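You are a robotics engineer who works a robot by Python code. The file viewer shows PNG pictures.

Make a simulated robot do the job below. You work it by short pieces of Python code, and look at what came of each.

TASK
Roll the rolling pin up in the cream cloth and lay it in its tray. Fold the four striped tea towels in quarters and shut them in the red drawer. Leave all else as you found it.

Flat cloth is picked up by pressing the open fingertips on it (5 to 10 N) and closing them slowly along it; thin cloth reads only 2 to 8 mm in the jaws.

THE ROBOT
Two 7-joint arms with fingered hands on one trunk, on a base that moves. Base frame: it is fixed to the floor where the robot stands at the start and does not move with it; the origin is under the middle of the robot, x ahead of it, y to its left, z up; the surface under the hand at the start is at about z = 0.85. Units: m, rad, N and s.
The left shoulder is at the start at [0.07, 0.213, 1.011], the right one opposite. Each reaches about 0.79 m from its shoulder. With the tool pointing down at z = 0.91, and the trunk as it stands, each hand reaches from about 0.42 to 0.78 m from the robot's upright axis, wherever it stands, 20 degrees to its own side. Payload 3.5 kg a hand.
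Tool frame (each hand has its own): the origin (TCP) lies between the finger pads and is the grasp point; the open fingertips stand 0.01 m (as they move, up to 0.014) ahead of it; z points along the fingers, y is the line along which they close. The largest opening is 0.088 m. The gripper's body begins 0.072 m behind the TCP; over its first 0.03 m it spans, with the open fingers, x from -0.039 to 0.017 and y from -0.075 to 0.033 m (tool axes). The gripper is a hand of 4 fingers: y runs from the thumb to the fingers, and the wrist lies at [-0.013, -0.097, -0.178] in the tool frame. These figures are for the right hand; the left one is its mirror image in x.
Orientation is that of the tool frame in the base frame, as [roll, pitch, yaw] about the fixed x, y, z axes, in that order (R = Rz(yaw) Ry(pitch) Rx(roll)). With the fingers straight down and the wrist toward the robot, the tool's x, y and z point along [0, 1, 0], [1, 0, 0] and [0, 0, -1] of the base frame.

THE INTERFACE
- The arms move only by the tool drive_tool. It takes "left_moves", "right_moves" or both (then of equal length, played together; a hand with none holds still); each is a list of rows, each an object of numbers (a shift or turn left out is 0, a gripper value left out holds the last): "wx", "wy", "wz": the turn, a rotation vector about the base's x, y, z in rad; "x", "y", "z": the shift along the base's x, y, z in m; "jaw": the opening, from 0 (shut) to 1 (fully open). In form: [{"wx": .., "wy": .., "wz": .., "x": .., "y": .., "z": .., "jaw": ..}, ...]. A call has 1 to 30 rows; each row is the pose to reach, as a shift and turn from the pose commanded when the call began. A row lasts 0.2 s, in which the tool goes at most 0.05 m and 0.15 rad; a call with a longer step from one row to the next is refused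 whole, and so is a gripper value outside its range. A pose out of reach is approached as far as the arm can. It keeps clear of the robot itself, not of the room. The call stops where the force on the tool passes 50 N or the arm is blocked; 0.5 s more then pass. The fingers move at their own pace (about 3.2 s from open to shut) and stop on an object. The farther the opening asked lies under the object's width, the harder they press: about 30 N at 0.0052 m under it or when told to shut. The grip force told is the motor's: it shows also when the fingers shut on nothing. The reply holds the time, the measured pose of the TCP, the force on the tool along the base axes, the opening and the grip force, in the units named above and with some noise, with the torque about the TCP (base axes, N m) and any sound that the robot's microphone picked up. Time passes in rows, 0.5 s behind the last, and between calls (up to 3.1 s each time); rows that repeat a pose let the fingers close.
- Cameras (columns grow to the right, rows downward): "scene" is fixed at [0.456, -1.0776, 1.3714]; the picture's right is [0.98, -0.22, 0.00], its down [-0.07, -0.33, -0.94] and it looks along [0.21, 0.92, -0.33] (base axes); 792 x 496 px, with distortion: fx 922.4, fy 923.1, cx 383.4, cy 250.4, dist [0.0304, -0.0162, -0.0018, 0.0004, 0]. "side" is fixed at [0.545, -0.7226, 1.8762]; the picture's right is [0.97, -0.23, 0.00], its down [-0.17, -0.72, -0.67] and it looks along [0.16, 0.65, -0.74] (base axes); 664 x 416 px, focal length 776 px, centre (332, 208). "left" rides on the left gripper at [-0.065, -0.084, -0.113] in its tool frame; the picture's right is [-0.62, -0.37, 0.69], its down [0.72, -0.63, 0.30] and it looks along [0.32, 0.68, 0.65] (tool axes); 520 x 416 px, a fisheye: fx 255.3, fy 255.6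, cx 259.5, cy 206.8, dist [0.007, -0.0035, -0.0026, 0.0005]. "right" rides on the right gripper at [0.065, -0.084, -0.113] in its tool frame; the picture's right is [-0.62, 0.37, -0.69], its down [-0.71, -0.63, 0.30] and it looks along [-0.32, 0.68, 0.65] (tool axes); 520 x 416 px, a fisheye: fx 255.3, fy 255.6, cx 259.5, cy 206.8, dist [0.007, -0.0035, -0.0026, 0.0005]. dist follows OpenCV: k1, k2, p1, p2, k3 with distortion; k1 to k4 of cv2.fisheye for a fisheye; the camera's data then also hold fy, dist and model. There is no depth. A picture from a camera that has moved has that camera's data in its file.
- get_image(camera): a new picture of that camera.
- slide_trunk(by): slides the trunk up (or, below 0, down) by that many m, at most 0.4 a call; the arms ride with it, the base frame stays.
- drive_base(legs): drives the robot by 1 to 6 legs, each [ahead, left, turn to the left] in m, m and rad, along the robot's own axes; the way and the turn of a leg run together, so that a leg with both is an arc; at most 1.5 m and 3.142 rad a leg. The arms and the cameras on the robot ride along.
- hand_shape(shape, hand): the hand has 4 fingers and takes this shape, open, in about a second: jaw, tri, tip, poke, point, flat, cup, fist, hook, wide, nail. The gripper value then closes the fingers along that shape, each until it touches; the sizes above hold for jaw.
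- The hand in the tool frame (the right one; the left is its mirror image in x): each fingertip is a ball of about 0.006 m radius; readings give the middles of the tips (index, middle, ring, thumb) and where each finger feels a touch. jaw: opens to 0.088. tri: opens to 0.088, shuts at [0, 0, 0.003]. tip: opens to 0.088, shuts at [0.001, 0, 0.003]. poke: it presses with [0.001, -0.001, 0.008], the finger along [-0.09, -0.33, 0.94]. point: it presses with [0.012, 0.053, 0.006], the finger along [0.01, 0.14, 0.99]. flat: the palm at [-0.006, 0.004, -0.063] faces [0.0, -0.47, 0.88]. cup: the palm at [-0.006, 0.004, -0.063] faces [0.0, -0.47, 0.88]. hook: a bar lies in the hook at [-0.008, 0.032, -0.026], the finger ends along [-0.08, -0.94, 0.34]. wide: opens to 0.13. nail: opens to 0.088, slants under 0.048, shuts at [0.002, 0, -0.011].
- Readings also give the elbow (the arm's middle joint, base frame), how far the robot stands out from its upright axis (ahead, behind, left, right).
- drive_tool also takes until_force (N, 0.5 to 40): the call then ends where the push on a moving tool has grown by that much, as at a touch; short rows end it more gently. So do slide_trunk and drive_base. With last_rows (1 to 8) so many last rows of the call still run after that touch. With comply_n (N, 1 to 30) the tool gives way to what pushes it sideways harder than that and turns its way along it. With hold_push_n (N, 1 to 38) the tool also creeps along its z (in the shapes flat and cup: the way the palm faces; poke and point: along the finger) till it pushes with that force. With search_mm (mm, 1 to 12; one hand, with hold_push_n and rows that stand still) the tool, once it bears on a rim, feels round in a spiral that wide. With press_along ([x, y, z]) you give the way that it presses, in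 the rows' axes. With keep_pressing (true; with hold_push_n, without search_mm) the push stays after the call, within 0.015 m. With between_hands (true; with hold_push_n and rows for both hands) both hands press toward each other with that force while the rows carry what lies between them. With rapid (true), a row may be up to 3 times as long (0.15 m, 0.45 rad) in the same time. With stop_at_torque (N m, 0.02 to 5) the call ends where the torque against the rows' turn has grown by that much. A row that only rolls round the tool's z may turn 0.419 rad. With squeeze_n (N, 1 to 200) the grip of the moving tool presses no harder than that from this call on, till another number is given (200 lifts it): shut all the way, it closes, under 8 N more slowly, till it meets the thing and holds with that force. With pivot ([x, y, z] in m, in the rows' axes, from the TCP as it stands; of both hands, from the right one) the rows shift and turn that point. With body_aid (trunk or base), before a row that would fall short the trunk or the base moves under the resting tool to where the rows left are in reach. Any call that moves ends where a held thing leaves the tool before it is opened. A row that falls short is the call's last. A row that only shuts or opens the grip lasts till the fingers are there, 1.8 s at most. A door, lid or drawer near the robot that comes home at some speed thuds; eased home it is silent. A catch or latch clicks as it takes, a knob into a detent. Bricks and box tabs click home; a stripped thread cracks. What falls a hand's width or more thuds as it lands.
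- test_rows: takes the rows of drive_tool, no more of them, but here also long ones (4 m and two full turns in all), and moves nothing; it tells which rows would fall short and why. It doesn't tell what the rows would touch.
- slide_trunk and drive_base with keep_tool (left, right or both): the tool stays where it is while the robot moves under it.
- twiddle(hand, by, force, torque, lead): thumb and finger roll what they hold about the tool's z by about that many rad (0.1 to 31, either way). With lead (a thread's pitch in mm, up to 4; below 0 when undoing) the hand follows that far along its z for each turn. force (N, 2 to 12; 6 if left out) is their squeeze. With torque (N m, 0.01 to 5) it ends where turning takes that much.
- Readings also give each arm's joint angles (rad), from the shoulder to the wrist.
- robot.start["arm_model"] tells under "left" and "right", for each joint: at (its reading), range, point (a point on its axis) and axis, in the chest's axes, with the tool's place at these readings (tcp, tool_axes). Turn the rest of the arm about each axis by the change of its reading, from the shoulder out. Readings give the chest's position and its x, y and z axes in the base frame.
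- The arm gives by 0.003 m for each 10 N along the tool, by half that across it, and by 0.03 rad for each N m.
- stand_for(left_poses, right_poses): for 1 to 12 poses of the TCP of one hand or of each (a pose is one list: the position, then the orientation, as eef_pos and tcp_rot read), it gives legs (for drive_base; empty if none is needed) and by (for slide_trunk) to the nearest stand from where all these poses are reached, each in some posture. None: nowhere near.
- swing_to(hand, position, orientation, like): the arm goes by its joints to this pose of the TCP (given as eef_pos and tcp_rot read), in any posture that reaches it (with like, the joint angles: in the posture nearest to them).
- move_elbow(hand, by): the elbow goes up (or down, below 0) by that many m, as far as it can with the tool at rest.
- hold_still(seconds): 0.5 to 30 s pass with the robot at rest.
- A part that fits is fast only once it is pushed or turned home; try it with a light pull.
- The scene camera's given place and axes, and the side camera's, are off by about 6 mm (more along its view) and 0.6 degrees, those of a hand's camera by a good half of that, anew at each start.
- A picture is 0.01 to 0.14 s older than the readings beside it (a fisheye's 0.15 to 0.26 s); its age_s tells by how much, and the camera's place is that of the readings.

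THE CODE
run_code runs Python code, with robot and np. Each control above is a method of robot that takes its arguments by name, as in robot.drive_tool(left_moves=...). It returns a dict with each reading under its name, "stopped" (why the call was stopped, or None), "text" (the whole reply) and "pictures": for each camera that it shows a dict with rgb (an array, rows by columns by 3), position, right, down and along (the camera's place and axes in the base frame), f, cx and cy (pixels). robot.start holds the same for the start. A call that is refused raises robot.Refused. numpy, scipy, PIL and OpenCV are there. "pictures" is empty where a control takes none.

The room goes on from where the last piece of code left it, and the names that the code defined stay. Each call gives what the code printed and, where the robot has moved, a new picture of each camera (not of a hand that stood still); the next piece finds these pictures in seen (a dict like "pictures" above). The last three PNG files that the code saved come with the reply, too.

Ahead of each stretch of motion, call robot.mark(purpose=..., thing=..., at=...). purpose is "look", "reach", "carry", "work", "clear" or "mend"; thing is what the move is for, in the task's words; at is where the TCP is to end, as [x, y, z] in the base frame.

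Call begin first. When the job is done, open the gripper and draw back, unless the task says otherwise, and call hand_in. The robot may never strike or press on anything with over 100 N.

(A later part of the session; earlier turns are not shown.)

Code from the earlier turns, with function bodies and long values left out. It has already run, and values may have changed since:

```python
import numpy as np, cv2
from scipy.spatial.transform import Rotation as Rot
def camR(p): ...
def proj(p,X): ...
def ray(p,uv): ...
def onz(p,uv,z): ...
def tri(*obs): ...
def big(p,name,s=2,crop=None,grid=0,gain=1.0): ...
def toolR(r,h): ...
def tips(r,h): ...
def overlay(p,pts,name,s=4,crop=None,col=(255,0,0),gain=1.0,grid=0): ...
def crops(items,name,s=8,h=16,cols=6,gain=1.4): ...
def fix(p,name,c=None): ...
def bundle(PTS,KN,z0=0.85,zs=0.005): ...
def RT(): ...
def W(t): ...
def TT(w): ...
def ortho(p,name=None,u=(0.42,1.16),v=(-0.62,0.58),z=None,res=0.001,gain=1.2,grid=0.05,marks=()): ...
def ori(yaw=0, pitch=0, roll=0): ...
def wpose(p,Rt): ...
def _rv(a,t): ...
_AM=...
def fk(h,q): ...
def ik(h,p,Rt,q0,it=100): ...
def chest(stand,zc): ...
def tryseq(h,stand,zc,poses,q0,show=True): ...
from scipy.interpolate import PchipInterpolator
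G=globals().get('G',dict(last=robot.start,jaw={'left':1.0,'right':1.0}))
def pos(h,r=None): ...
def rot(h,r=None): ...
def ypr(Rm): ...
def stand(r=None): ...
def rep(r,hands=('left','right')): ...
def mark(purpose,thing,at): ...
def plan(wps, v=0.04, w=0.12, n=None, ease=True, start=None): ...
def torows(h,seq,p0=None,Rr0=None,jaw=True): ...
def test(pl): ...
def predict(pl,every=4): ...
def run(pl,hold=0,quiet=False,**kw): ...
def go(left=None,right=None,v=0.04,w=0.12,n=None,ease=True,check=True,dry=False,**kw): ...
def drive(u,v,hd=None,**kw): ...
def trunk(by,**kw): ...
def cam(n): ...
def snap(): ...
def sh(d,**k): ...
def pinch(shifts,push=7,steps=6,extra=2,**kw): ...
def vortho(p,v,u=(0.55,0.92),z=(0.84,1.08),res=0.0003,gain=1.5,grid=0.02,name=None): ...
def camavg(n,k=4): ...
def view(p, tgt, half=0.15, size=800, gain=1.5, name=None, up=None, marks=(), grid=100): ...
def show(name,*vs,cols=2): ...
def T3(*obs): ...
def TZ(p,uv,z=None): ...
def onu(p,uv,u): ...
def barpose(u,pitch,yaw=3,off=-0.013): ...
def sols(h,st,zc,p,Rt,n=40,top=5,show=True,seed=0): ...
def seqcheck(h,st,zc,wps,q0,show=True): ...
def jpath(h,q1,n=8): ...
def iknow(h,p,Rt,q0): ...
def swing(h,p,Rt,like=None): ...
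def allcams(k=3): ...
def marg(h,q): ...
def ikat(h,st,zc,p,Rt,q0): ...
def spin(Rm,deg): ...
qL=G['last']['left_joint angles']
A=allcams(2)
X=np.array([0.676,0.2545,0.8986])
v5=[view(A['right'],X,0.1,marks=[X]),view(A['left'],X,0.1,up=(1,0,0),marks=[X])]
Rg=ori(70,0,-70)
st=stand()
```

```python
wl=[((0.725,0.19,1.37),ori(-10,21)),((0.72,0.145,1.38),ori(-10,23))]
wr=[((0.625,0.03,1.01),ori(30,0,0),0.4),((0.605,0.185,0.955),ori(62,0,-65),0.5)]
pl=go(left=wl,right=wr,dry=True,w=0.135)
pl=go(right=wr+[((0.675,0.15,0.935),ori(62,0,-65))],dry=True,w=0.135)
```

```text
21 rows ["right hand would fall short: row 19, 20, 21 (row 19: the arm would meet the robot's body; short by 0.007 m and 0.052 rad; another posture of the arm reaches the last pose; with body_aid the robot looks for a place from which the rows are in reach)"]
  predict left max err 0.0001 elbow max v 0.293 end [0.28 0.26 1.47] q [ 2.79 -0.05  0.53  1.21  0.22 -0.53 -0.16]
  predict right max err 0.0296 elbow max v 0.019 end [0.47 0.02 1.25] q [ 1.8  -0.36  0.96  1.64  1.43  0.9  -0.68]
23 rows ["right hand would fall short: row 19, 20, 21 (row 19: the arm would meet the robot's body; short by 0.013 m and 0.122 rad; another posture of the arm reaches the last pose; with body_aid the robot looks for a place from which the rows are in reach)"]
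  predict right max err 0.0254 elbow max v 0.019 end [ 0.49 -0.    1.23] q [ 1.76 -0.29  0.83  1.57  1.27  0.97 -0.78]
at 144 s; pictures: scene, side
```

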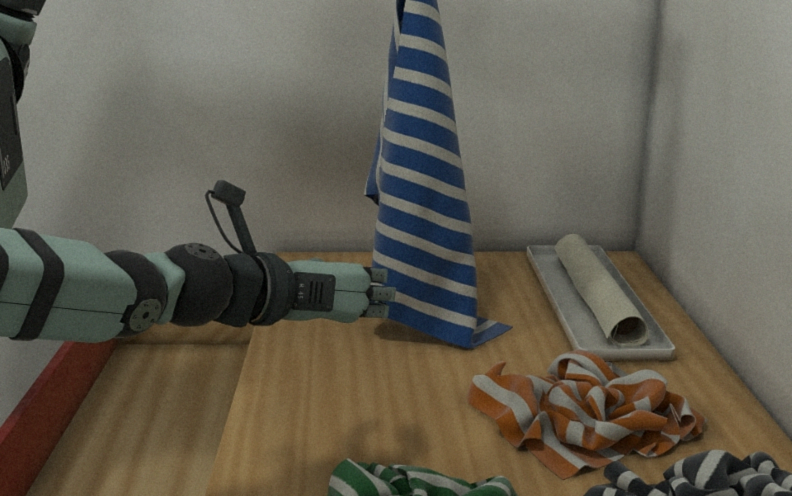

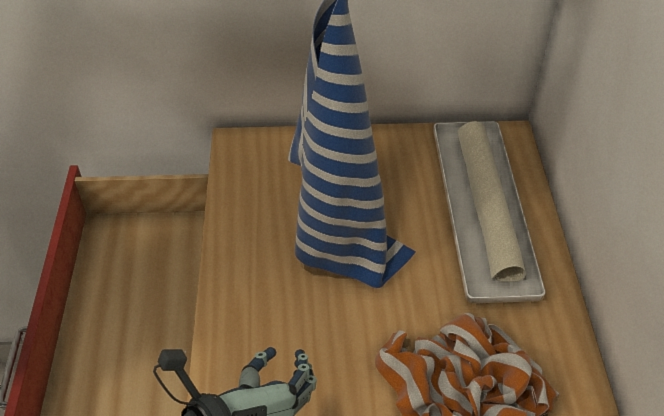

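```python
mark('work','blue striped tea towel',(0.72,0.145,1.38))
r=go(left=[((0.72,0.145,1.38),ori(-10,23))],v=0.015)
qg,e=iknow('right',(0.60,0.17,0.955),ori(65,0,-68),[1.3,0.05,1.3,1.6,0.3,1.55,-2.35]); print(qg.round(2),e)
jpath('right',qg)
```

```text
t=146.3 stopped: None | stand [ 0.127  0.038 11.715] zc 1.202
   * left joints allow a turn about the tool's z of : [1.047, -0.524]
   left [0.7203 0.1449 1.3793] ypr [-10.1  22.9   0.1] w 0.0 g 30.1 F [-0.1  0.1 -0.4] elb [0.28 0.26 1.47] q [ 2.8  -0.05  0.52  1.22  0.21 -0.53 -0.16]
[ 1.26  0.14  1.35  1.88  0.32  1.71 -2.38] 1.807742184371356e-05
  0.00 [ 0.646 -0.094  1.042] wrist [ 0.51 -0.23  1.09] cam [ 0.54 -0.15  1.14] elb [ 0.32 -0.44  1.19]
  0.14 [ 0.661 -0.056  0.996] wrist [ 0.53 -0.18  1.08] cam [ 0.55 -0.09  1.1 ] elb [ 0.38 -0.42  1.18]
  0.29 [ 0.669 -0.018  0.958] wrist [ 0.53 -0.13  1.06] cam [ 0.55 -0.03  1.05] elb [ 0.43 -0.38  1.16]
  0.43 [0.67  0.019 0.93 ] wrist [ 0.53 -0.07  1.05] cam [0.54 0.02 1.01] elb [ 0.47 -0.34  1.15]
  0.57 [0.664 0.055 0.915] wrist [ 0.52 -0.01  1.04] cam [0.52 0.07 0.97] elb [ 0.5  -0.29  1.13]
  0.71 [0.652 0.093 0.914] wrist [0.49 0.05 1.03] cam [0.5  0.1  0.95] elb [ 0.51 -0.23  1.12]
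  0.86 [0.631 0.131 0.928] wrist [0.46 0.1  1.03] cam [0.48 0.13 0.93] elb [ 0.52 -0.17  1.11]
  1.00 [0.6   0.17  0.955] wrist [0.41 0.15 1.03] cam [0.45 0.15 0.94] elb [ 0.52 -0.11  1.11]
at 147 s; pictures: scene, left, side
```

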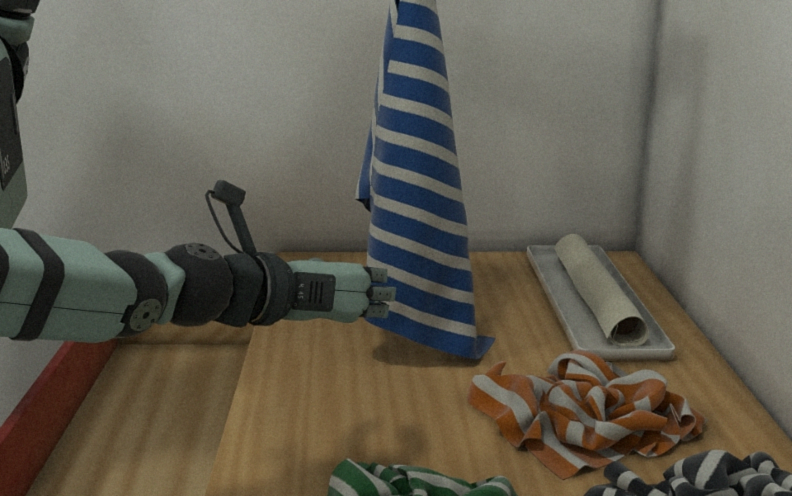

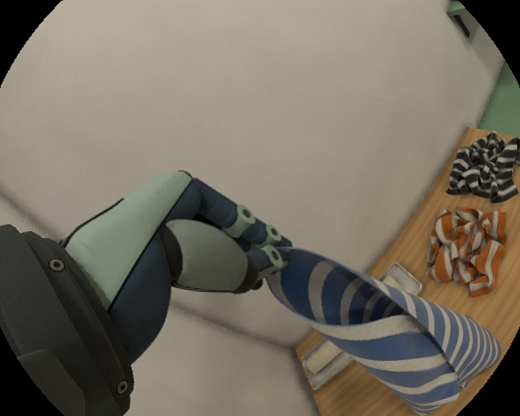

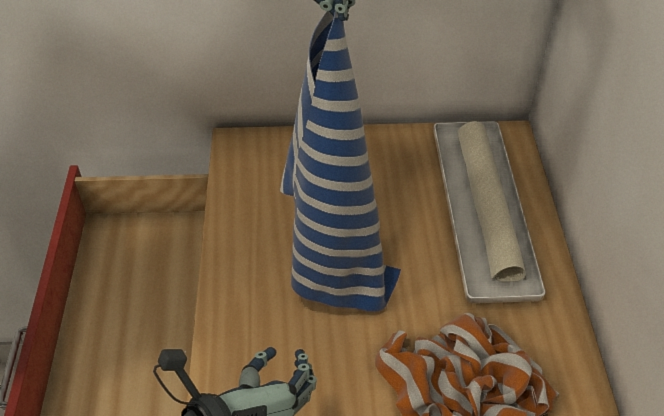

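```python
for tgt in [(0.59,0.08,0.95),(0.575,0.12,0.95),(0.56,0.15,0.95)]:
    qg,e=iknow('right',tgt,ori(70,0,-65),[1.3,0.2,1.35,1.9,0.3,1.7,-2.35]); print(qg.round(2),e)
    jpath('right',qg,6)
A=allcams(2); X=np.array([0.665,0.175,0.92])
v5=[view(A['right'],X,0.12,marks=[X]),view(A['left'],X,0.12,up=(1,0,0),marks=[X]),view(A['side'],X,0.12,marks=[X],up=(0,0,1)),view(A['scene'],X,0.12,marks=[X])]
show('a.png',*v5)
```

```text
[ 1.43  0.42  1.15  2.22  0.37  1.63 -2.18] 3.846135163197758e-05
  0.00 [ 0.646 -0.094  1.042] wrist [ 0.51 -0.23  1.09] cam [ 0.54 -0.15  1.14] elb [ 0.32 -0.44  1.19]
  0.20 [ 0.644 -0.043  0.985] wrist [ 0.51 -0.17  1.07] cam [ 0.53 -0.07  1.09] elb [ 0.38 -0.42  1.18]
  0.40 [ 0.633 -0.005  0.942] wrist [ 0.5  -0.11  1.06] cam [ 0.51 -0.01  1.04] elb [ 0.44 -0.38  1.17]
  0.60 [0.619 0.024 0.92 ] wrist [ 0.48 -0.05  1.05] cam [0.48 0.03 0.98] elb [ 0.48 -0.32  1.16]
  0.80 [0.607 0.05  0.922] wrist [0.45 0.   1.04] cam [0.45 0.04 0.95] elb [ 0.51 -0.26  1.15]
  1.00 [0.59 0.08 0.95] wrist [0.41 0.04 1.04] cam [0.44 0.05 0.94] elb [ 0.53 -0.2   1.15]
[ 1.32  0.31  1.26  2.14  0.33  1.69 -2.3 ] 1.0660361169121299e-05
  0.00 [ 0.646 -0.094  1.042] wrist [ 0.51 -0.23  1.09] cam [ 0.54 -0.15  1.14] elb [ 0.32 -0.44  1.19]
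  0.20 [ 0.649 -0.04   0.983] wrist [ 0.52 -0.17  1.07] cam [ 0.54 -0.07  1.09] elb [ 0.39 -0.41  1.17]
  0.40 [0.639 0.005 0.939] wrist [ 0.51 -0.1   1.06] cam [0.51 0.   1.03] elb [ 0.45 -0.37  1.16]
  0.60 [0.624 0.044 0.917] wrist [ 0.49 -0.03  1.05] cam [0.48 0.05 0.98] elb [ 0.49 -0.31  1.14]
  0.80 [0.604 0.081 0.92 ] wrist [0.45 0.03 1.04] cam [0.45 0.07 0.95] elb [ 0.51 -0.24  1.13]
  1.00 [0.575 0.12  0.95 ] wrist [0.4  0.08 1.04] cam [0.42 0.09 0.94] elb [ 0.52 -0.17  1.12]
[ 1.26  0.21  1.31  2.08  0.32  1.74 -2.35] 2.004365013139926e-06
  0.00 [ 0.646 -0.094  1.042] wrist [ 0.51 -0.23  1.09] cam [ 0.54 -0.15  1.14] elb [ 0.32 -0.44  1.19]
  0.20 [ 0.652 -0.036  0.981] wrist [ 0.52 -0.16  1.07] cam [ 0.54 -0.06  1.08] elb [ 0.39 -0.41  1.17]
  0.40 [0.643 0.015 0.935] wrist [ 0.51 -0.09  1.05] cam [0.52 0.01 1.02] elb [ 0.45 -0.36  1.15]
  0.60 [0.625 0.061 0.913] wrist [ 0.49 -0.01  1.04] cam [0.48 0.06 0.97] elb [ 0.49 -0.29  1.13]
  0.80 [0.599 0.105 0.918] wrist [0.44 0.06 1.04] cam [0.45 0.1  0.94] elb [ 0.52 -0.22  1.12]
  1.00 [0.56 0.15 0.95] wrist [0.38 0.11 1.04] cam [0.41 0.12 0.94] elb [ 0.52 -0.14  1.11]
at 148 s; pictures: a.png
```

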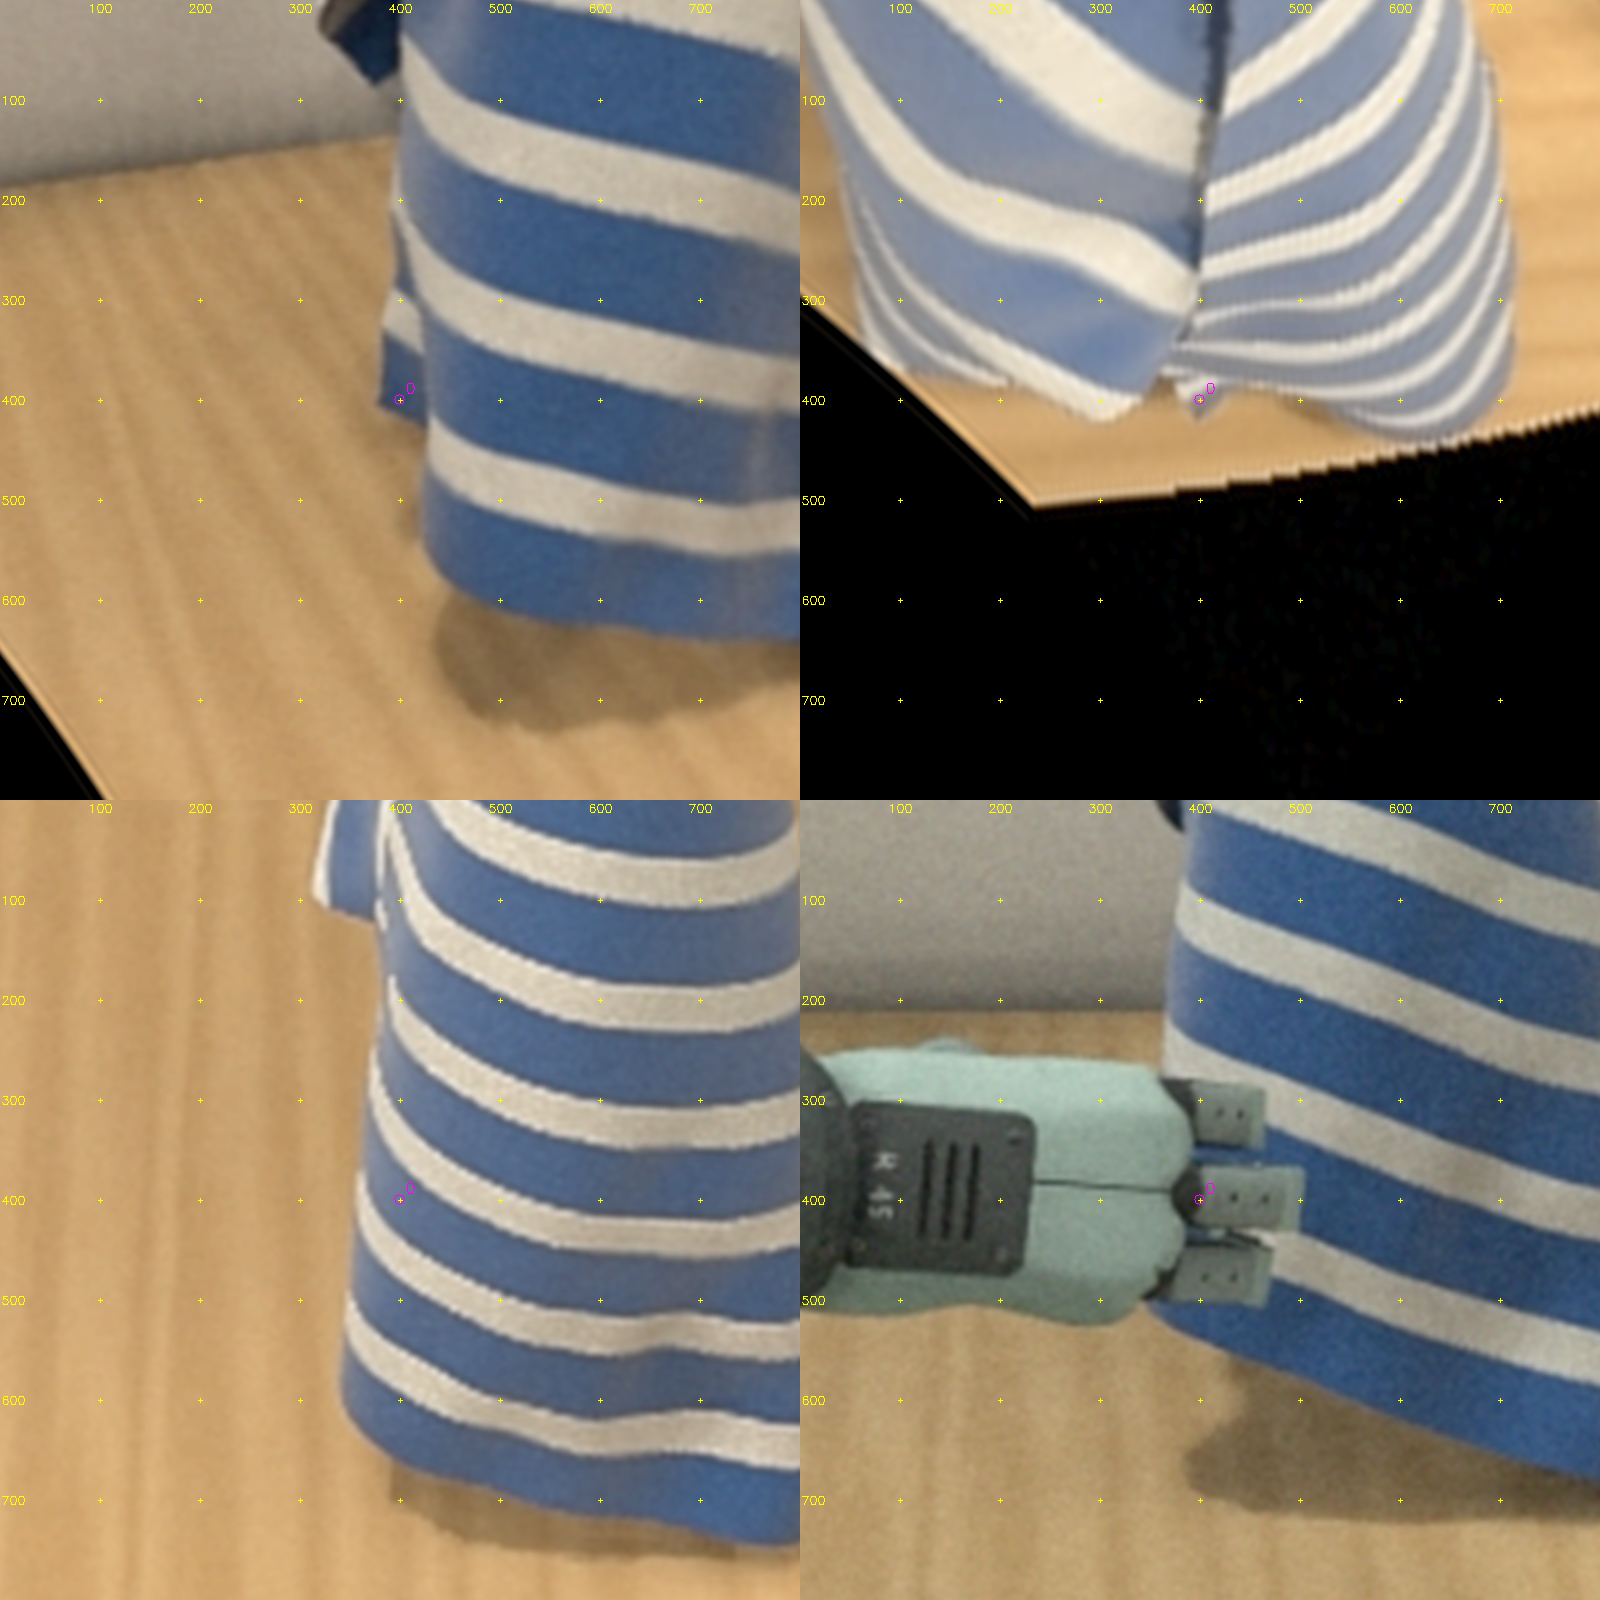

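```python
print(T3((v5[0],(378,408)),(v5[1],(398,418))))
qg,e=iknow('right',(0.57,0.135,0.955),ori(66,0,-68),[1.3,0.25,1.3,2.1,0.3,1.7,-2.3]); print(qg.round(2),e)
mark('reach','blue striped tea towel',(0.62,0.185,0.945))
swing('right',(0.57,0.135,0.955),ori(66,0,-68),qg)
r=go(right=[((0.618,0.183,0.947),ori(58,0,-72),0.5)],v=0.016)
```

```text
(array([0.6591, 0.1759, 0.9177]), [0.0006, 0.0006])
[ 1.27  0.21  1.3   2.07  0.31  1.81 -2.35] 2.3271643626179487e-06
t=151.5 stopped: None | stand [ 0.127  0.038 11.715] zc 1.203
   right [0.5704 0.1351 0.956 ] ypr [ 65.8  -0.2 -67.8] w 0.0244 g 0.1 F [-1.   1.2 -0.4] elb [ 0.52 -0.14  1.11] q [ 1.26  0.22  1.31  2.08  0.32  1.83 -2.36]
t=153.8 stopped: None | stand [ 0.127  0.038 11.715] zc 1.203
   * right joints allow a turn about the tool's z of : [0.524, -0.873]
   right [0.6171 0.1833 0.946 ] ypr [ 58.3   0.3 -72.2] w 0.0432 g 0.1 F [-0.8  1.5 -0.6] elb [ 0.51 -0.08  1.1 ] q [ 1.25  0.02  1.32  1.68  0.31  1.78 -2.37]
at 154 s; pictures: scene, right, side
```

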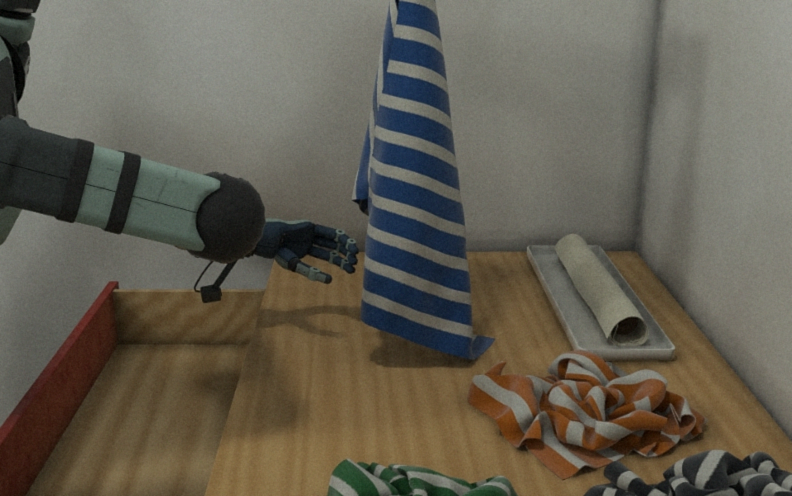

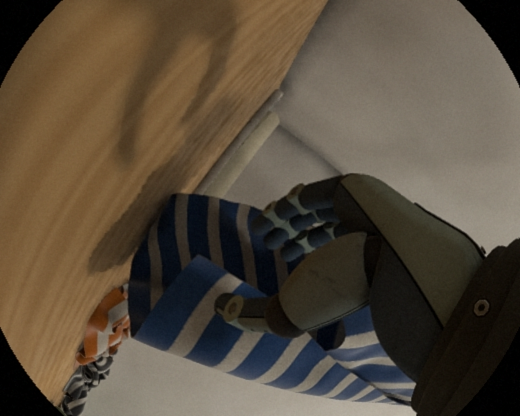

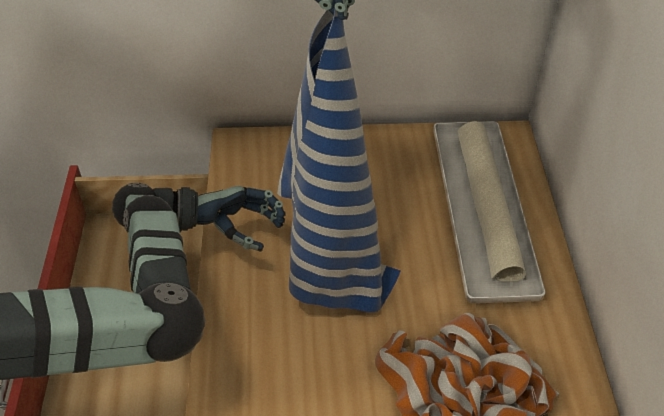

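```python
Aold=A; A=allcams(2); X=np.array([0.659,0.176,0.9177]); tp=list(TT(tips(G['last'],'right')))
v6=[view(A['right'],X+[0,0,0.02],0.09,marks=[X]+tp,gain=2),view(A['left'],X,0.1,up=(1,0,0),marks=[X]+tp)]
show('a.png',*v6)
```

```text
at 154 s; pictures: a.png
```

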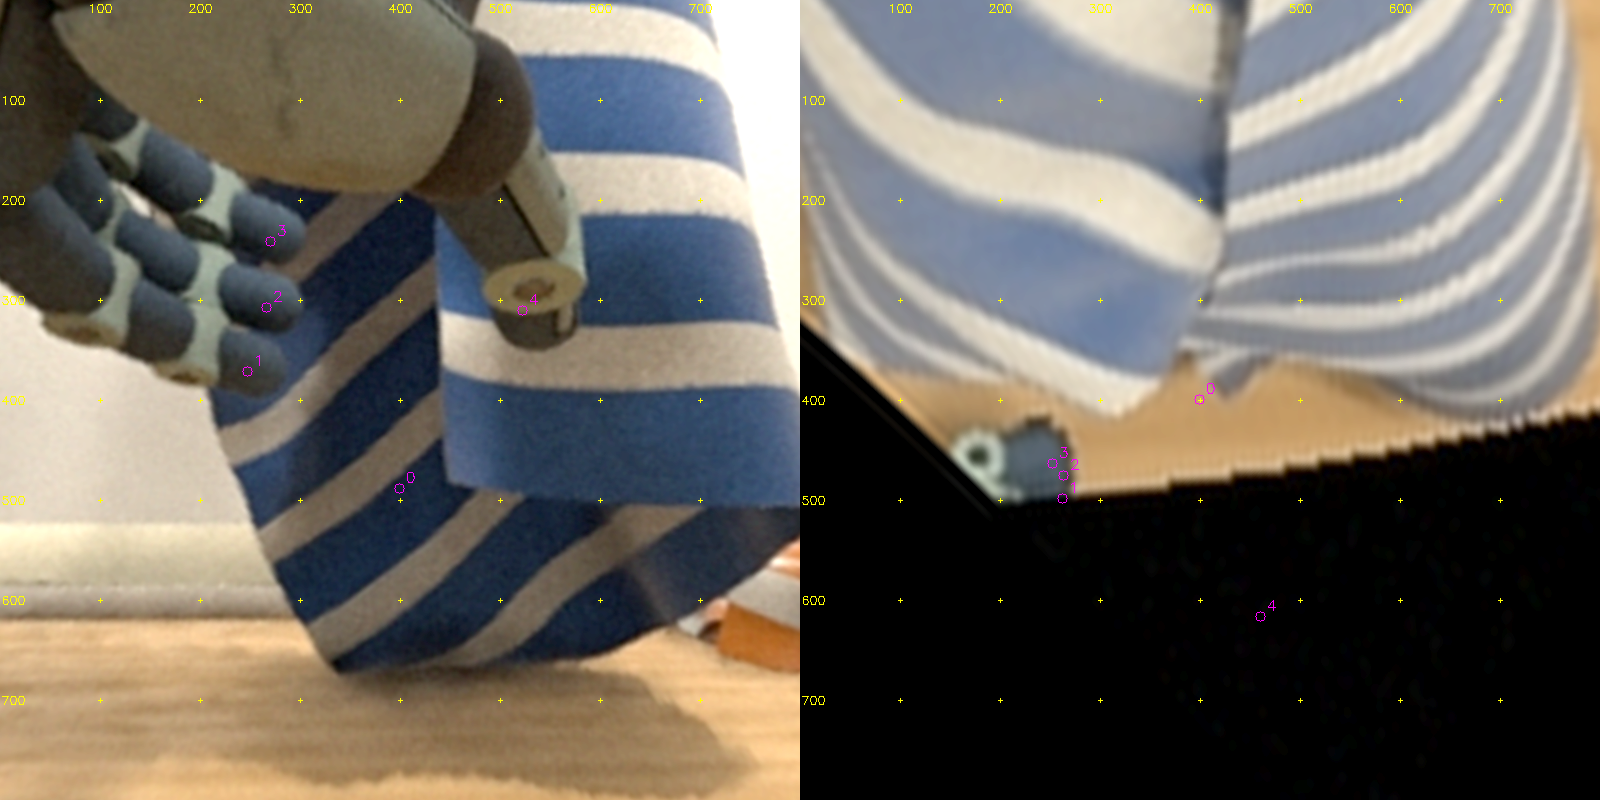

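```python
X,e=T3((v6[0],(448,483)),(v6[1],(423,399))); print(X,e)
P_=X+np.array([0.010,-0.015,0.020])
mark('reach','blue striped tea towel',P_)
r=go(right=[(P_,ori(55,0,-74),0.42)],v=0.015,quiet=True)
def close(h,**kw):
    r=robot.drive_tool(**{h+'_moves':[dict(jaw=0.0),dict(jaw=0.0)]},**kw); G['jaw'][h]=0.0; rep(r,[h]); print(r[h+'_fingertips']); return r
r=close('right')
```

```text
[0.6586 0.1675 0.9193] [0.0023, 0.0023]
t=158.5 stopped: None | stand [ 0.127  0.038 11.715] zc 1.203
   * left_mean force : [-0.08, -0.16, -0.34]
   * right_mean force : [-0.89, 1.64, -0.48]
   * right joints allow a turn about the tool's z of : [0.698, -1.047]
   right [0.6695 0.1521 0.9388] ypr [ 54.8  -0.2 -73.8] w 0.0 g 30.3 F [-1.1  1.3 -0.4] elb [ 0.51 -0.1   1.11] q [ 1.29  0.09  1.29  1.6   0.31  1.68 -2.33]
[[0.0056, 0.0011, 0.0033], [-0.009, -0.0013, 0.0027], [-0.0232, -0.0015, 0.0], [0.0007, -0.007, 0.0031]]
at 159 s; pictures: scene, right, side
```

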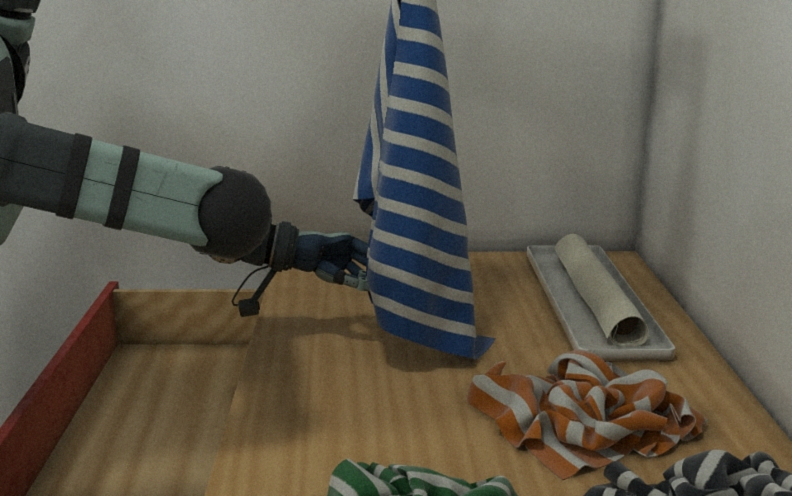

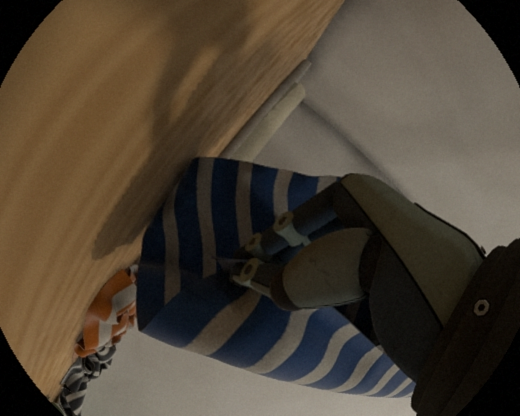

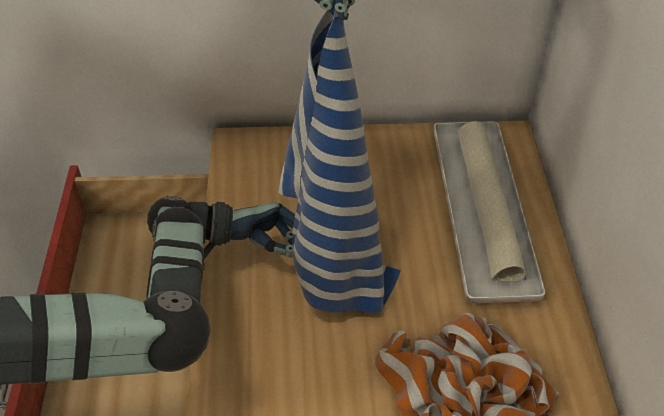

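```python
wl=[((0.72,0.17,1.37),ori(-12,22)),((0.72,0.25,1.32),ori(-20,18)),((0.725,0.32,1.25),ori(-28,14)),((0.73,0.345,1.225),ori(-30,12))]
wr=[((0.62,0.12,0.985),ori(62,0,-62)),((0.62,0.0,1.09),ori(75,5,-35)),((0.69,-0.07,1.19),ori(85,10,-10)),((0.73,-0.085,1.225),ori(88,12,0))]
pl=go(left=wl,right=wr,dry=True,v=0.03)
print([round(float(np.linalg.norm(a[0]-b[0])),3) for a,b in zip(pl['left'],pl['right'])])
qL=seqcheck('left',stand(),1.2,wl+[((0.68,0.345,1.16),ori(-30,10)),((0.52,0.345,1.02),ori(-20,0)),((0.715,0.345,0.875),ori(0,0))],G['last']['left_joint angles'])
qR=seqcheck('right',stand(),1.2,wr+[((0.68,-0.085,1.16),ori(88,12)),((0.52,-0.085,1.02),ori(88,10)),((0.715,-0.085,0.875),ori(85,25))],G['last']['right_joint angles'])
```

```text
16 rows ['right hand would fall short: row 6, 7, 8, 9, 10, 11, 12, 13, 14, 15, 16 (row 6: joint 3, 7 at its end (1 is at the shoulder); short by 0.029 m and 0.087 rad; another posture of the arm reaches the last pose; with body_aid the robot looks for a place from which the rows are in reach)']
  predict left max err 0.0002 elbow max v 0.396 end [0.33 0.4  1.4 ] q [ 2.46  0.36  0.31  1.15 -0.18 -0.74 -0.69]
  predict right max err 0.1050 elbow max v -0.116 end [ 0.49 -0.22  1.35] q [ 2.22  0.46  0.89  0.64  1.3  -1.42 -2.48]
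[0.434, 0.418, 0.401, 0.383, 0.368, 0.358, 0.353, 0.353, 0.355, 0.358, 0.364, 0.374, 0.388, 0.404, 0.422, 0.43]
   left (np.float64(0.12712970996312398), np.float64(0.03763159370385452), np.float64(11.714591559026164)) 1.2 err 0.0001 margin 0.19 (j1) elbow max v 0.42 end q [ 1.91  0.19  0.27  1.32  0.08  0.02 -0.42] [0.42 0.36 1.27]
   right (np.float64(0.12712970996312398), np.float64(0.03763159370385452), np.float64(11.714591559026164)) 1.2 err 0.1336 margin 0.04 (j3) elbow max v -0.12 end q [ 1.24  0.89  1.51  1.09  0.5  -0.87 -2.33] [ 0.47 -0.32  1.13]
at 159 s; pictures: scene, side
```

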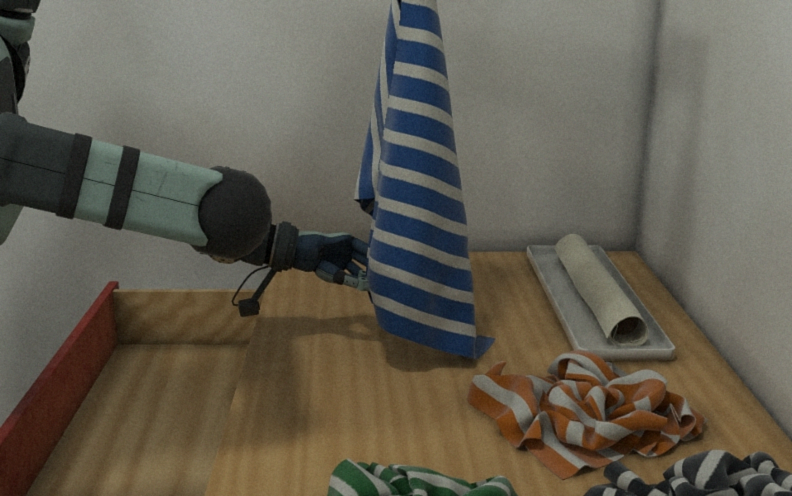

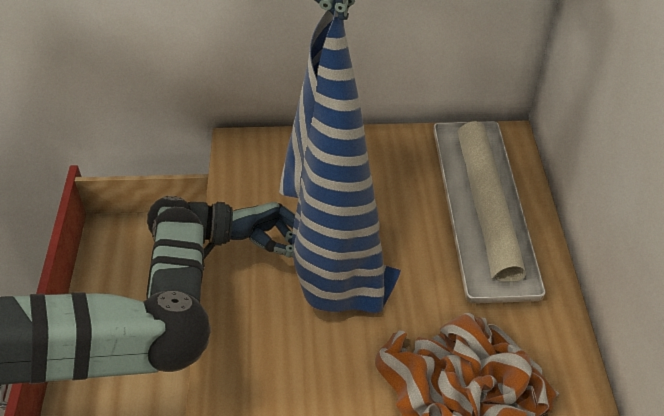

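```python
st=stand()
for p,Rt in [((0.72,-0.085,1.22),ori(88,12)),((0.72,-0.085,1.22),ori(80,20,-30)),((0.72,-0.085,1.22),ori(100,0,-50)),((0.52,-0.085,1.02),ori(88,10)),((0.715,-0.085,0.875),ori(85,20))]:
    sols('right',st,1.2,p,Rt,n=25,top=3)
```

```text
right [ 0.72 -0.08  1.22] [88. 12.  0.]
    m 0.63 [ 2.32  0.66  0.9   1.02  0.83 -1.26 -2.  ] elbow [ 0.46 -0.28  1.36]
    m 0.56 [ 2.41  0.68  0.66  1.14  0.3  -1.27 -1.59] elbow [ 0.44 -0.29  1.36]
    m 0.54 [ 2.35  0.59  0.28  0.98 -0.93 -1.26 -0.66] elbow [ 0.46 -0.27  1.36]
right [ 0.72 -0.08  1.22] [ 80.  20. -30.]
    m 0.69 [ 2.28  1.16  1.28  1.77  0.71 -0.33 -1.91] elbow [ 0.4  -0.39  1.29]
    m 0.55 [ 1.94  1.16  1.75  1.74  0.91 -0.27 -2.  ] elbow [ 0.42 -0.38  1.26]
    m 0.35 [ 2.61  1.08  0.79  1.79  0.45 -0.38 -1.79] elbow [ 0.38 -0.38  1.33]
right [ 0.72 -0.08  1.22] [100.  -0. -50.]
    m 0.57 [ 2.4   1.12  1.15  1.8   0.73 -0.36 -2.41] elbow [ 0.4  -0.38  1.31]
    m 0.25 [ 2.72  1.    0.66  1.82  0.42 -0.42 -2.28] elbow [ 0.37 -0.37  1.35]
    m 0.20 [ 2.77  0.14 -0.5   1.75 -1.07 -0.25 -1.65] elbow [ 0.37 -0.18  1.46]
right [ 0.52 -0.08  1.02] [88. 10.  0.]
    m 0.26 [ 2.56  0.22 -0.57  2.26 -1.01 -0.42 -1.57] elbow [ 0.42 -0.2   1.43]
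    m 0.25 [ 1.43  1.44  1.85  2.26  0.92 -0.43 -1.88] elbow [ 0.36 -0.43  1.2 ]
    m 0.25 [ 1.9   1.44  1.34  2.27  0.84 -0.44 -1.87] elbow [ 0.36 -0.43  1.22]
right [ 0.72 -0.08  0.88] [85. 20. -0.]
    m 1.14 [ 1.58  0.82  0.76  1.17 -0.22 -0.83 -1.78] elbow [ 0.49 -0.31  1.18]
    m 0.87 [ 1.42  0.89  1.19  1.17  0.29 -0.83 -2.13] elbow [ 0.48 -0.32  1.16]
    m 0.80 [ 1.63  0.71  0.43  1.1  -0.67 -0.77 -1.45] elbow [ 0.5  -0.29  1.19]
at 159 s; pictures: none, as the robot has not moved
```

```python
lib12 = r'''
def chestnow():
    r=G['last']; return TT(r['chest position']), RT().T@np.array(r['chest axes']).T
def iknow(h,p,Rt,q0=None):
    pc,Rc=chestnow(); q0=G['last'][h+'_joint angles'] if q0 is None else q0
    q,e,pts=ik(h,Rc.T@(np.array(p)-pc),Rc.T@Rt,q0,200); return q,e
def marg(h,q): rg=_AM[h]['rg']; return float(np.minimum(q-rg[:,0],rg[:,1]-q).min())
def jplan(spec,jaw=None,v=0.04,w=0.13,n=None,verbose=True):
    # spec {hand:[(pos,R,qguess|None),...]}: rows along a joint-space spline through the poses
    pc,Rc=chestnow(); Q={}; K=max(len(x) for x in spec.values())
    for h,x in spec.items():
        qs=[np.array(G['last'][h+'_joint angles'])]
        for i in range(K):
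            a=tuple(x[min(i,len(x)-1)])+(None,)
            q,e=iknow(h,a[0],a[1],qs[-1] if (a[2] is None or i>=len(x)) else a[2]); qs.append(q)
            if verbose and i<len(x): print('   ',h,'via',np.round(a[0],2),'err %.4f m %.2f'%(e,marg(h,q)),q.round(2))
        Q[h]=np.array(qs)
    def F(h,q):
        x,Rm,_,_=fk(h,q); return Rc@x+pc,Rc@Rm
    dur=[]
    for i in range(K):
        d=0.3
        for h in Q:
            ps=[F(h,Q[h][i]+(Q[h][i+1]-Q[h][i])*s) for s in np.linspace(0,1,6)]
            d=max(d,sum(max(np.linalg.norm(a[0]-b[0])/v,Rot.from_matrix(a[1]@b[1].T).magnitude()/w) for a,b in zip(ps,ps[1:])))
        dur.append(d)
    t=np.r_[0,np.cumsum(dur)]; N=n or int(np.ceil(t[-1]))+1
    while True:
        wt=np.ones(N); wt[0]=0.6; wt[-1]=0.45; s=np.clip(np.cumsum(wt)/wt.sum(),0,1); out={}; ok=True
        for h in Q:
            sp=PchipInterpolator(t,Q[h]); p0,Rr0=F(h,Q[h][0]); dp=pos(h)-p0; dr=Rot.from_matrix(rot(h)@Rr0.T).as_rotvec()
            j0=G['jaw'][h]; j1=(jaw or {}).get(h,j0); seq=[]; prev=(pos(h),rot(h))
            for a in s:
                p,Rm=F(h,sp(a*t[-1])); p=p+dp*(1-a); Rm=Rot.from_rotvec(dr*(1-a)).as_matrix()@Rm
                if np.linalg.norm(p-prev[0])>0.049 or Rot.from_matrix(Rm@prev[1].T).magnitude()>0.147: ok=False
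                seq.append((p,Rm,j0+(j1-j0)*a)); prev=(p,Rm)
            out[h]=seq
        if ok: return out
        N+=1
def info(pl,step=3):
    print(len(next(iter(pl.values()))),'rows',test(pl)); predict(pl)
    for h,s in pl.items(): print('  ',h,' '.join(str(a[0].round(2)) for a in s[step-1::step]))
    if len(pl)==2: print('   gap',[round(float(np.linalg.norm(a[0]-b[0])),3) for a,b in zip(pl['left'],pl['right'])])
'''
open('lib.py','a').write(lib12); exec(lib12)
pl=jplan({'left':[((0.72,0.20,1.35),ori(-15,20)),((0.73,0.345,1.225),ori(-30,12))],
          'right':[((0.615,0.09,1.02),ori(85,3,-60),[1.6,0.6,1.25,1.8,0.45,0.8,-2.3]),((0.73,-0.085,1.225),ori(88,15,-15),[2.3,0.9,1.0,1.4,0.75,-0.8,-2.0])]},v=0.03,w=0.1)
info(pl)
```

```text
left via [0.72 0.2  1.35] err 0.0001 m 0.22 [ 2.75  0.09  0.47  1.28  0.11 -0.54 -0.29]
    left via [0.73 0.34 1.23] err 0.0000 m 0.51 [ 2.46  0.36  0.31  1.15 -0.18 -0.74 -0.69]
    right via [0.62 0.09 1.02] err 0.0002 m 0.18 [ 1.63  0.69  1.25  2.33  0.33  1.13 -2.3 ]
    right via [ 0.73 -0.08  1.23] err 0.0001 m 0.61 [ 2.35  0.88  1.05  1.34  0.74 -0.88 -1.98]
24 rows ['every row is in reach']
  predict left max err 0.0002 elbow max v 0.395 end [0.33 0.4  1.4 ] q [ 2.46  0.36  0.31  1.15 -0.18 -0.74 -0.69]
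  predict right max err 0.0001 elbow max v -0.115 end [ 0.45 -0.33  1.32] q [ 2.21  0.89  1.34  1.27  1.01 -0.81 -2.15]
   left [0.72 0.16 1.37] [0.72 0.18 1.36] [0.72 0.21 1.35] [0.73 0.23 1.33] [0.73 0.26 1.31] [0.73 0.29 1.28] [0.73 0.32 1.25] [0.73 0.35 1.22]
   right [0.65 0.12 0.97] [0.62 0.09 1.  ] [0.62 0.09 1.03] [0.62 0.1  1.04] [0.64 0.08 1.06] [0.67 0.05 1.08] [ 0.71 -0.01  1.14] [ 0.73 -0.09  1.22]
   gap [0.436, 0.423, 0.41, 0.399, 0.389, 0.381, 0.372, 0.364, 0.355, 0.346, 0.339, 0.333, 0.327, 0.322, 0.318, 0.316, 0.315, 0.316, 0.321, 0.332, 0.349, 0.375, 0.41, 0.43]
at 159 s; pictures: scene, side
```

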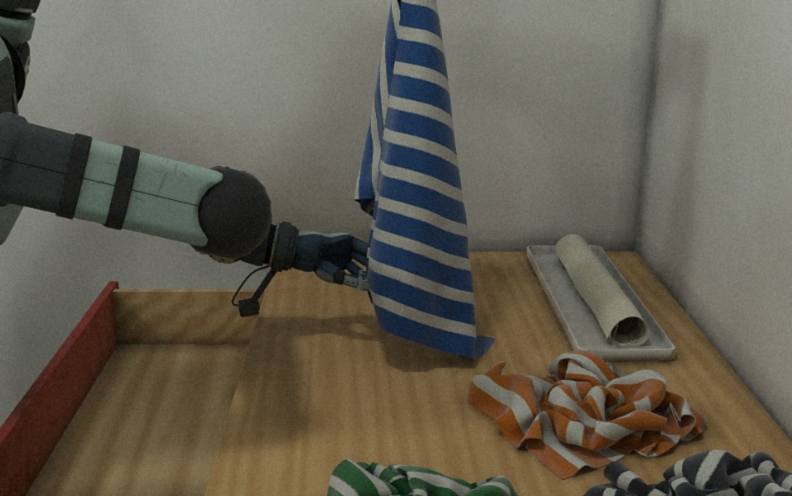

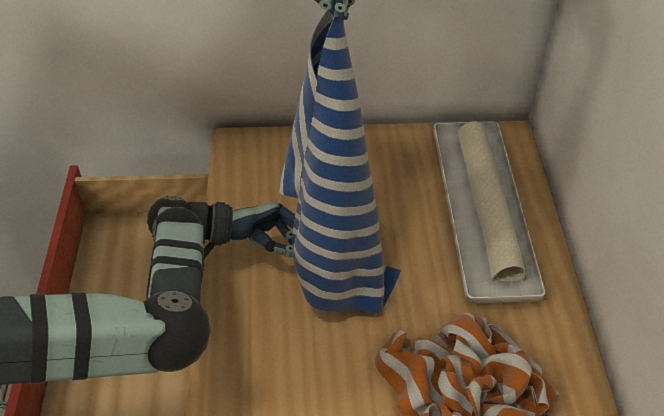

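```python
pl=jplan({'left':[((0.72,0.20,1.365),ori(-15,20)),((0.72,0.345,1.24),ori(-30,12))],
          'right':[((0.615,0.09,1.02),ori(85,3,-60),[1.6,0.6,1.25,1.8,0.45,0.8,-2.3]),((0.72,-0.083,1.24),ori(88,15,-15),[2.3,0.9,1.0,1.4,0.75,-0.8,-2.0])]},v=0.03,w=0.1,verbose=False)
print(test(pl))
mark('work','blue striped tea towel',(0.72,-0.083,1.24))
r=run(pl)
```

```text
['every row is in reach']
t=164.7 stopped: None | stand [ 0.127  0.038 11.715] zc 1.202
   * left joints allow a turn about the tool's z of : [0.524, -2.269]
   * right joints allow a turn about the tool's z of : [3.142, -2.967]
   left [0.7204 0.3395 1.2412] ypr [-30.2  12.2  -0.3] w 0.0 g 30.7 F [ -0.1 -10.3   1.6] elb [0.32 0.39 1.41] q [ 2.52  0.37  0.3   1.2  -0.19 -0.75 -0.67]
   right [ 0.7193 -0.0807  1.241 ] ypr [ 88.9  14.8 -15. ] w 0.0 g 30.4 F [-1.4 10.6 -1.3] elb [ 0.44 -0.33  1.33] q [ 2.28  0.89  1.3   1.31  1.   -0.83 -2.1 ]
at 165 s; pictures: scene, right, left, side
```

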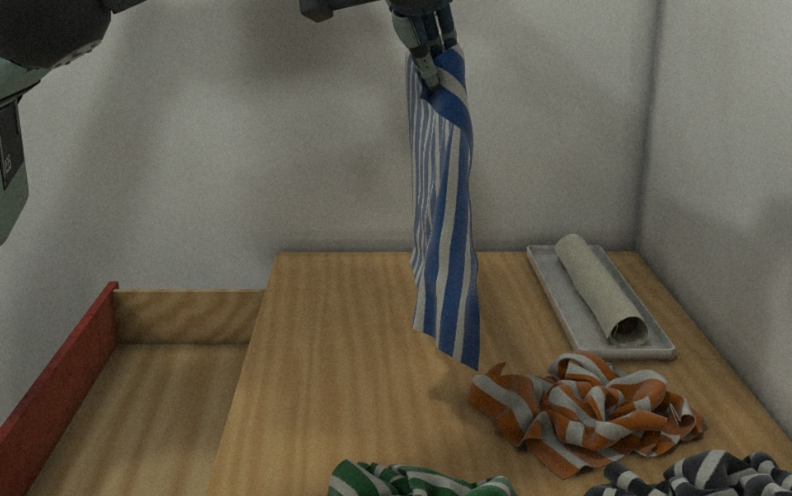

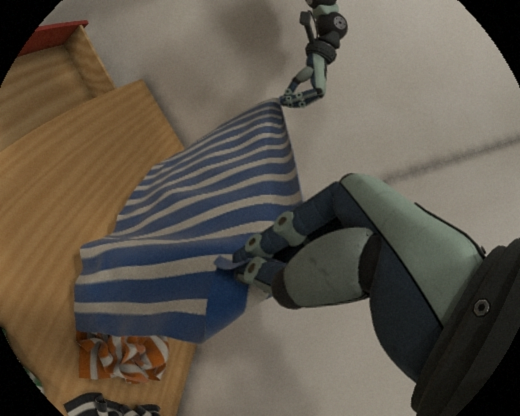

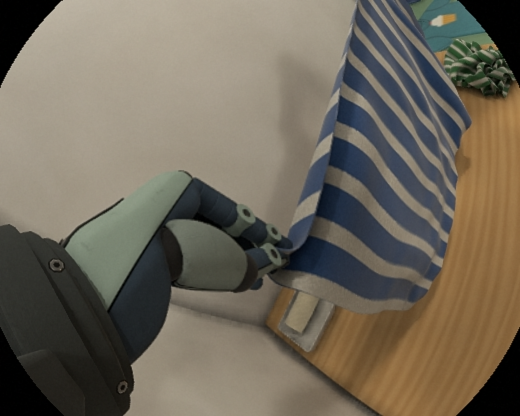

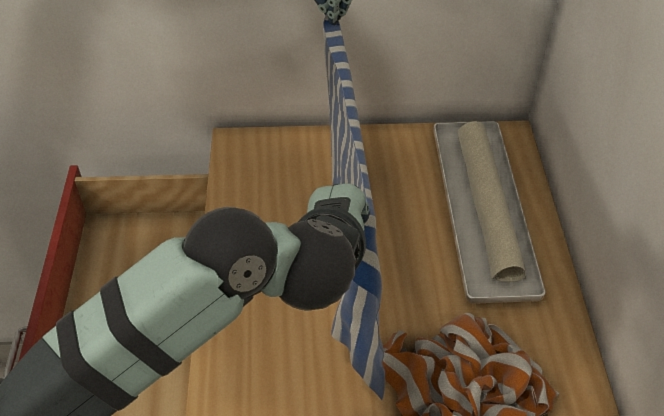

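```python
mark('work','blue striped tea towel',(0.72,-0.07,1.24))
r=go(right=[((0.72,-0.068,1.241),ori(108,10,-22))],w=0.1)
print(r['left_contact_force'])
A=allcams(2)
v7=[view(A['scene'],(0.72,0.0,1.06),0.24),view(A['side'],(0.72,0.1,1.06),0.24,up=(0,0,1)),view(A['right'],(0.72,0.08,1.1),0.3,up=(0,0,1)),view(A['left'],(0.72,0.2,1.1),0.3,up=(0,0,1))]
show('a.png',*v7)
```

```text
t=167.5 stopped: None | stand [ 0.127  0.038 11.715] zc 1.202
   * right joints allow a turn about the tool's z of : [5.934, -2.443]
   right [ 0.7206 -0.0712  1.2421] ypr [106.9  10.7 -22. ] w 0.0 g 30.1 F [-0.7  4.1 -1. ] elb [ 0.45 -0.3   1.35] q [ 2.33  0.76  1.12  1.16  0.96 -1.08 -2.41]
[-0.7, -3.3, 0.2]
at 169 s; pictures: scene, right, left, side, a.png
```

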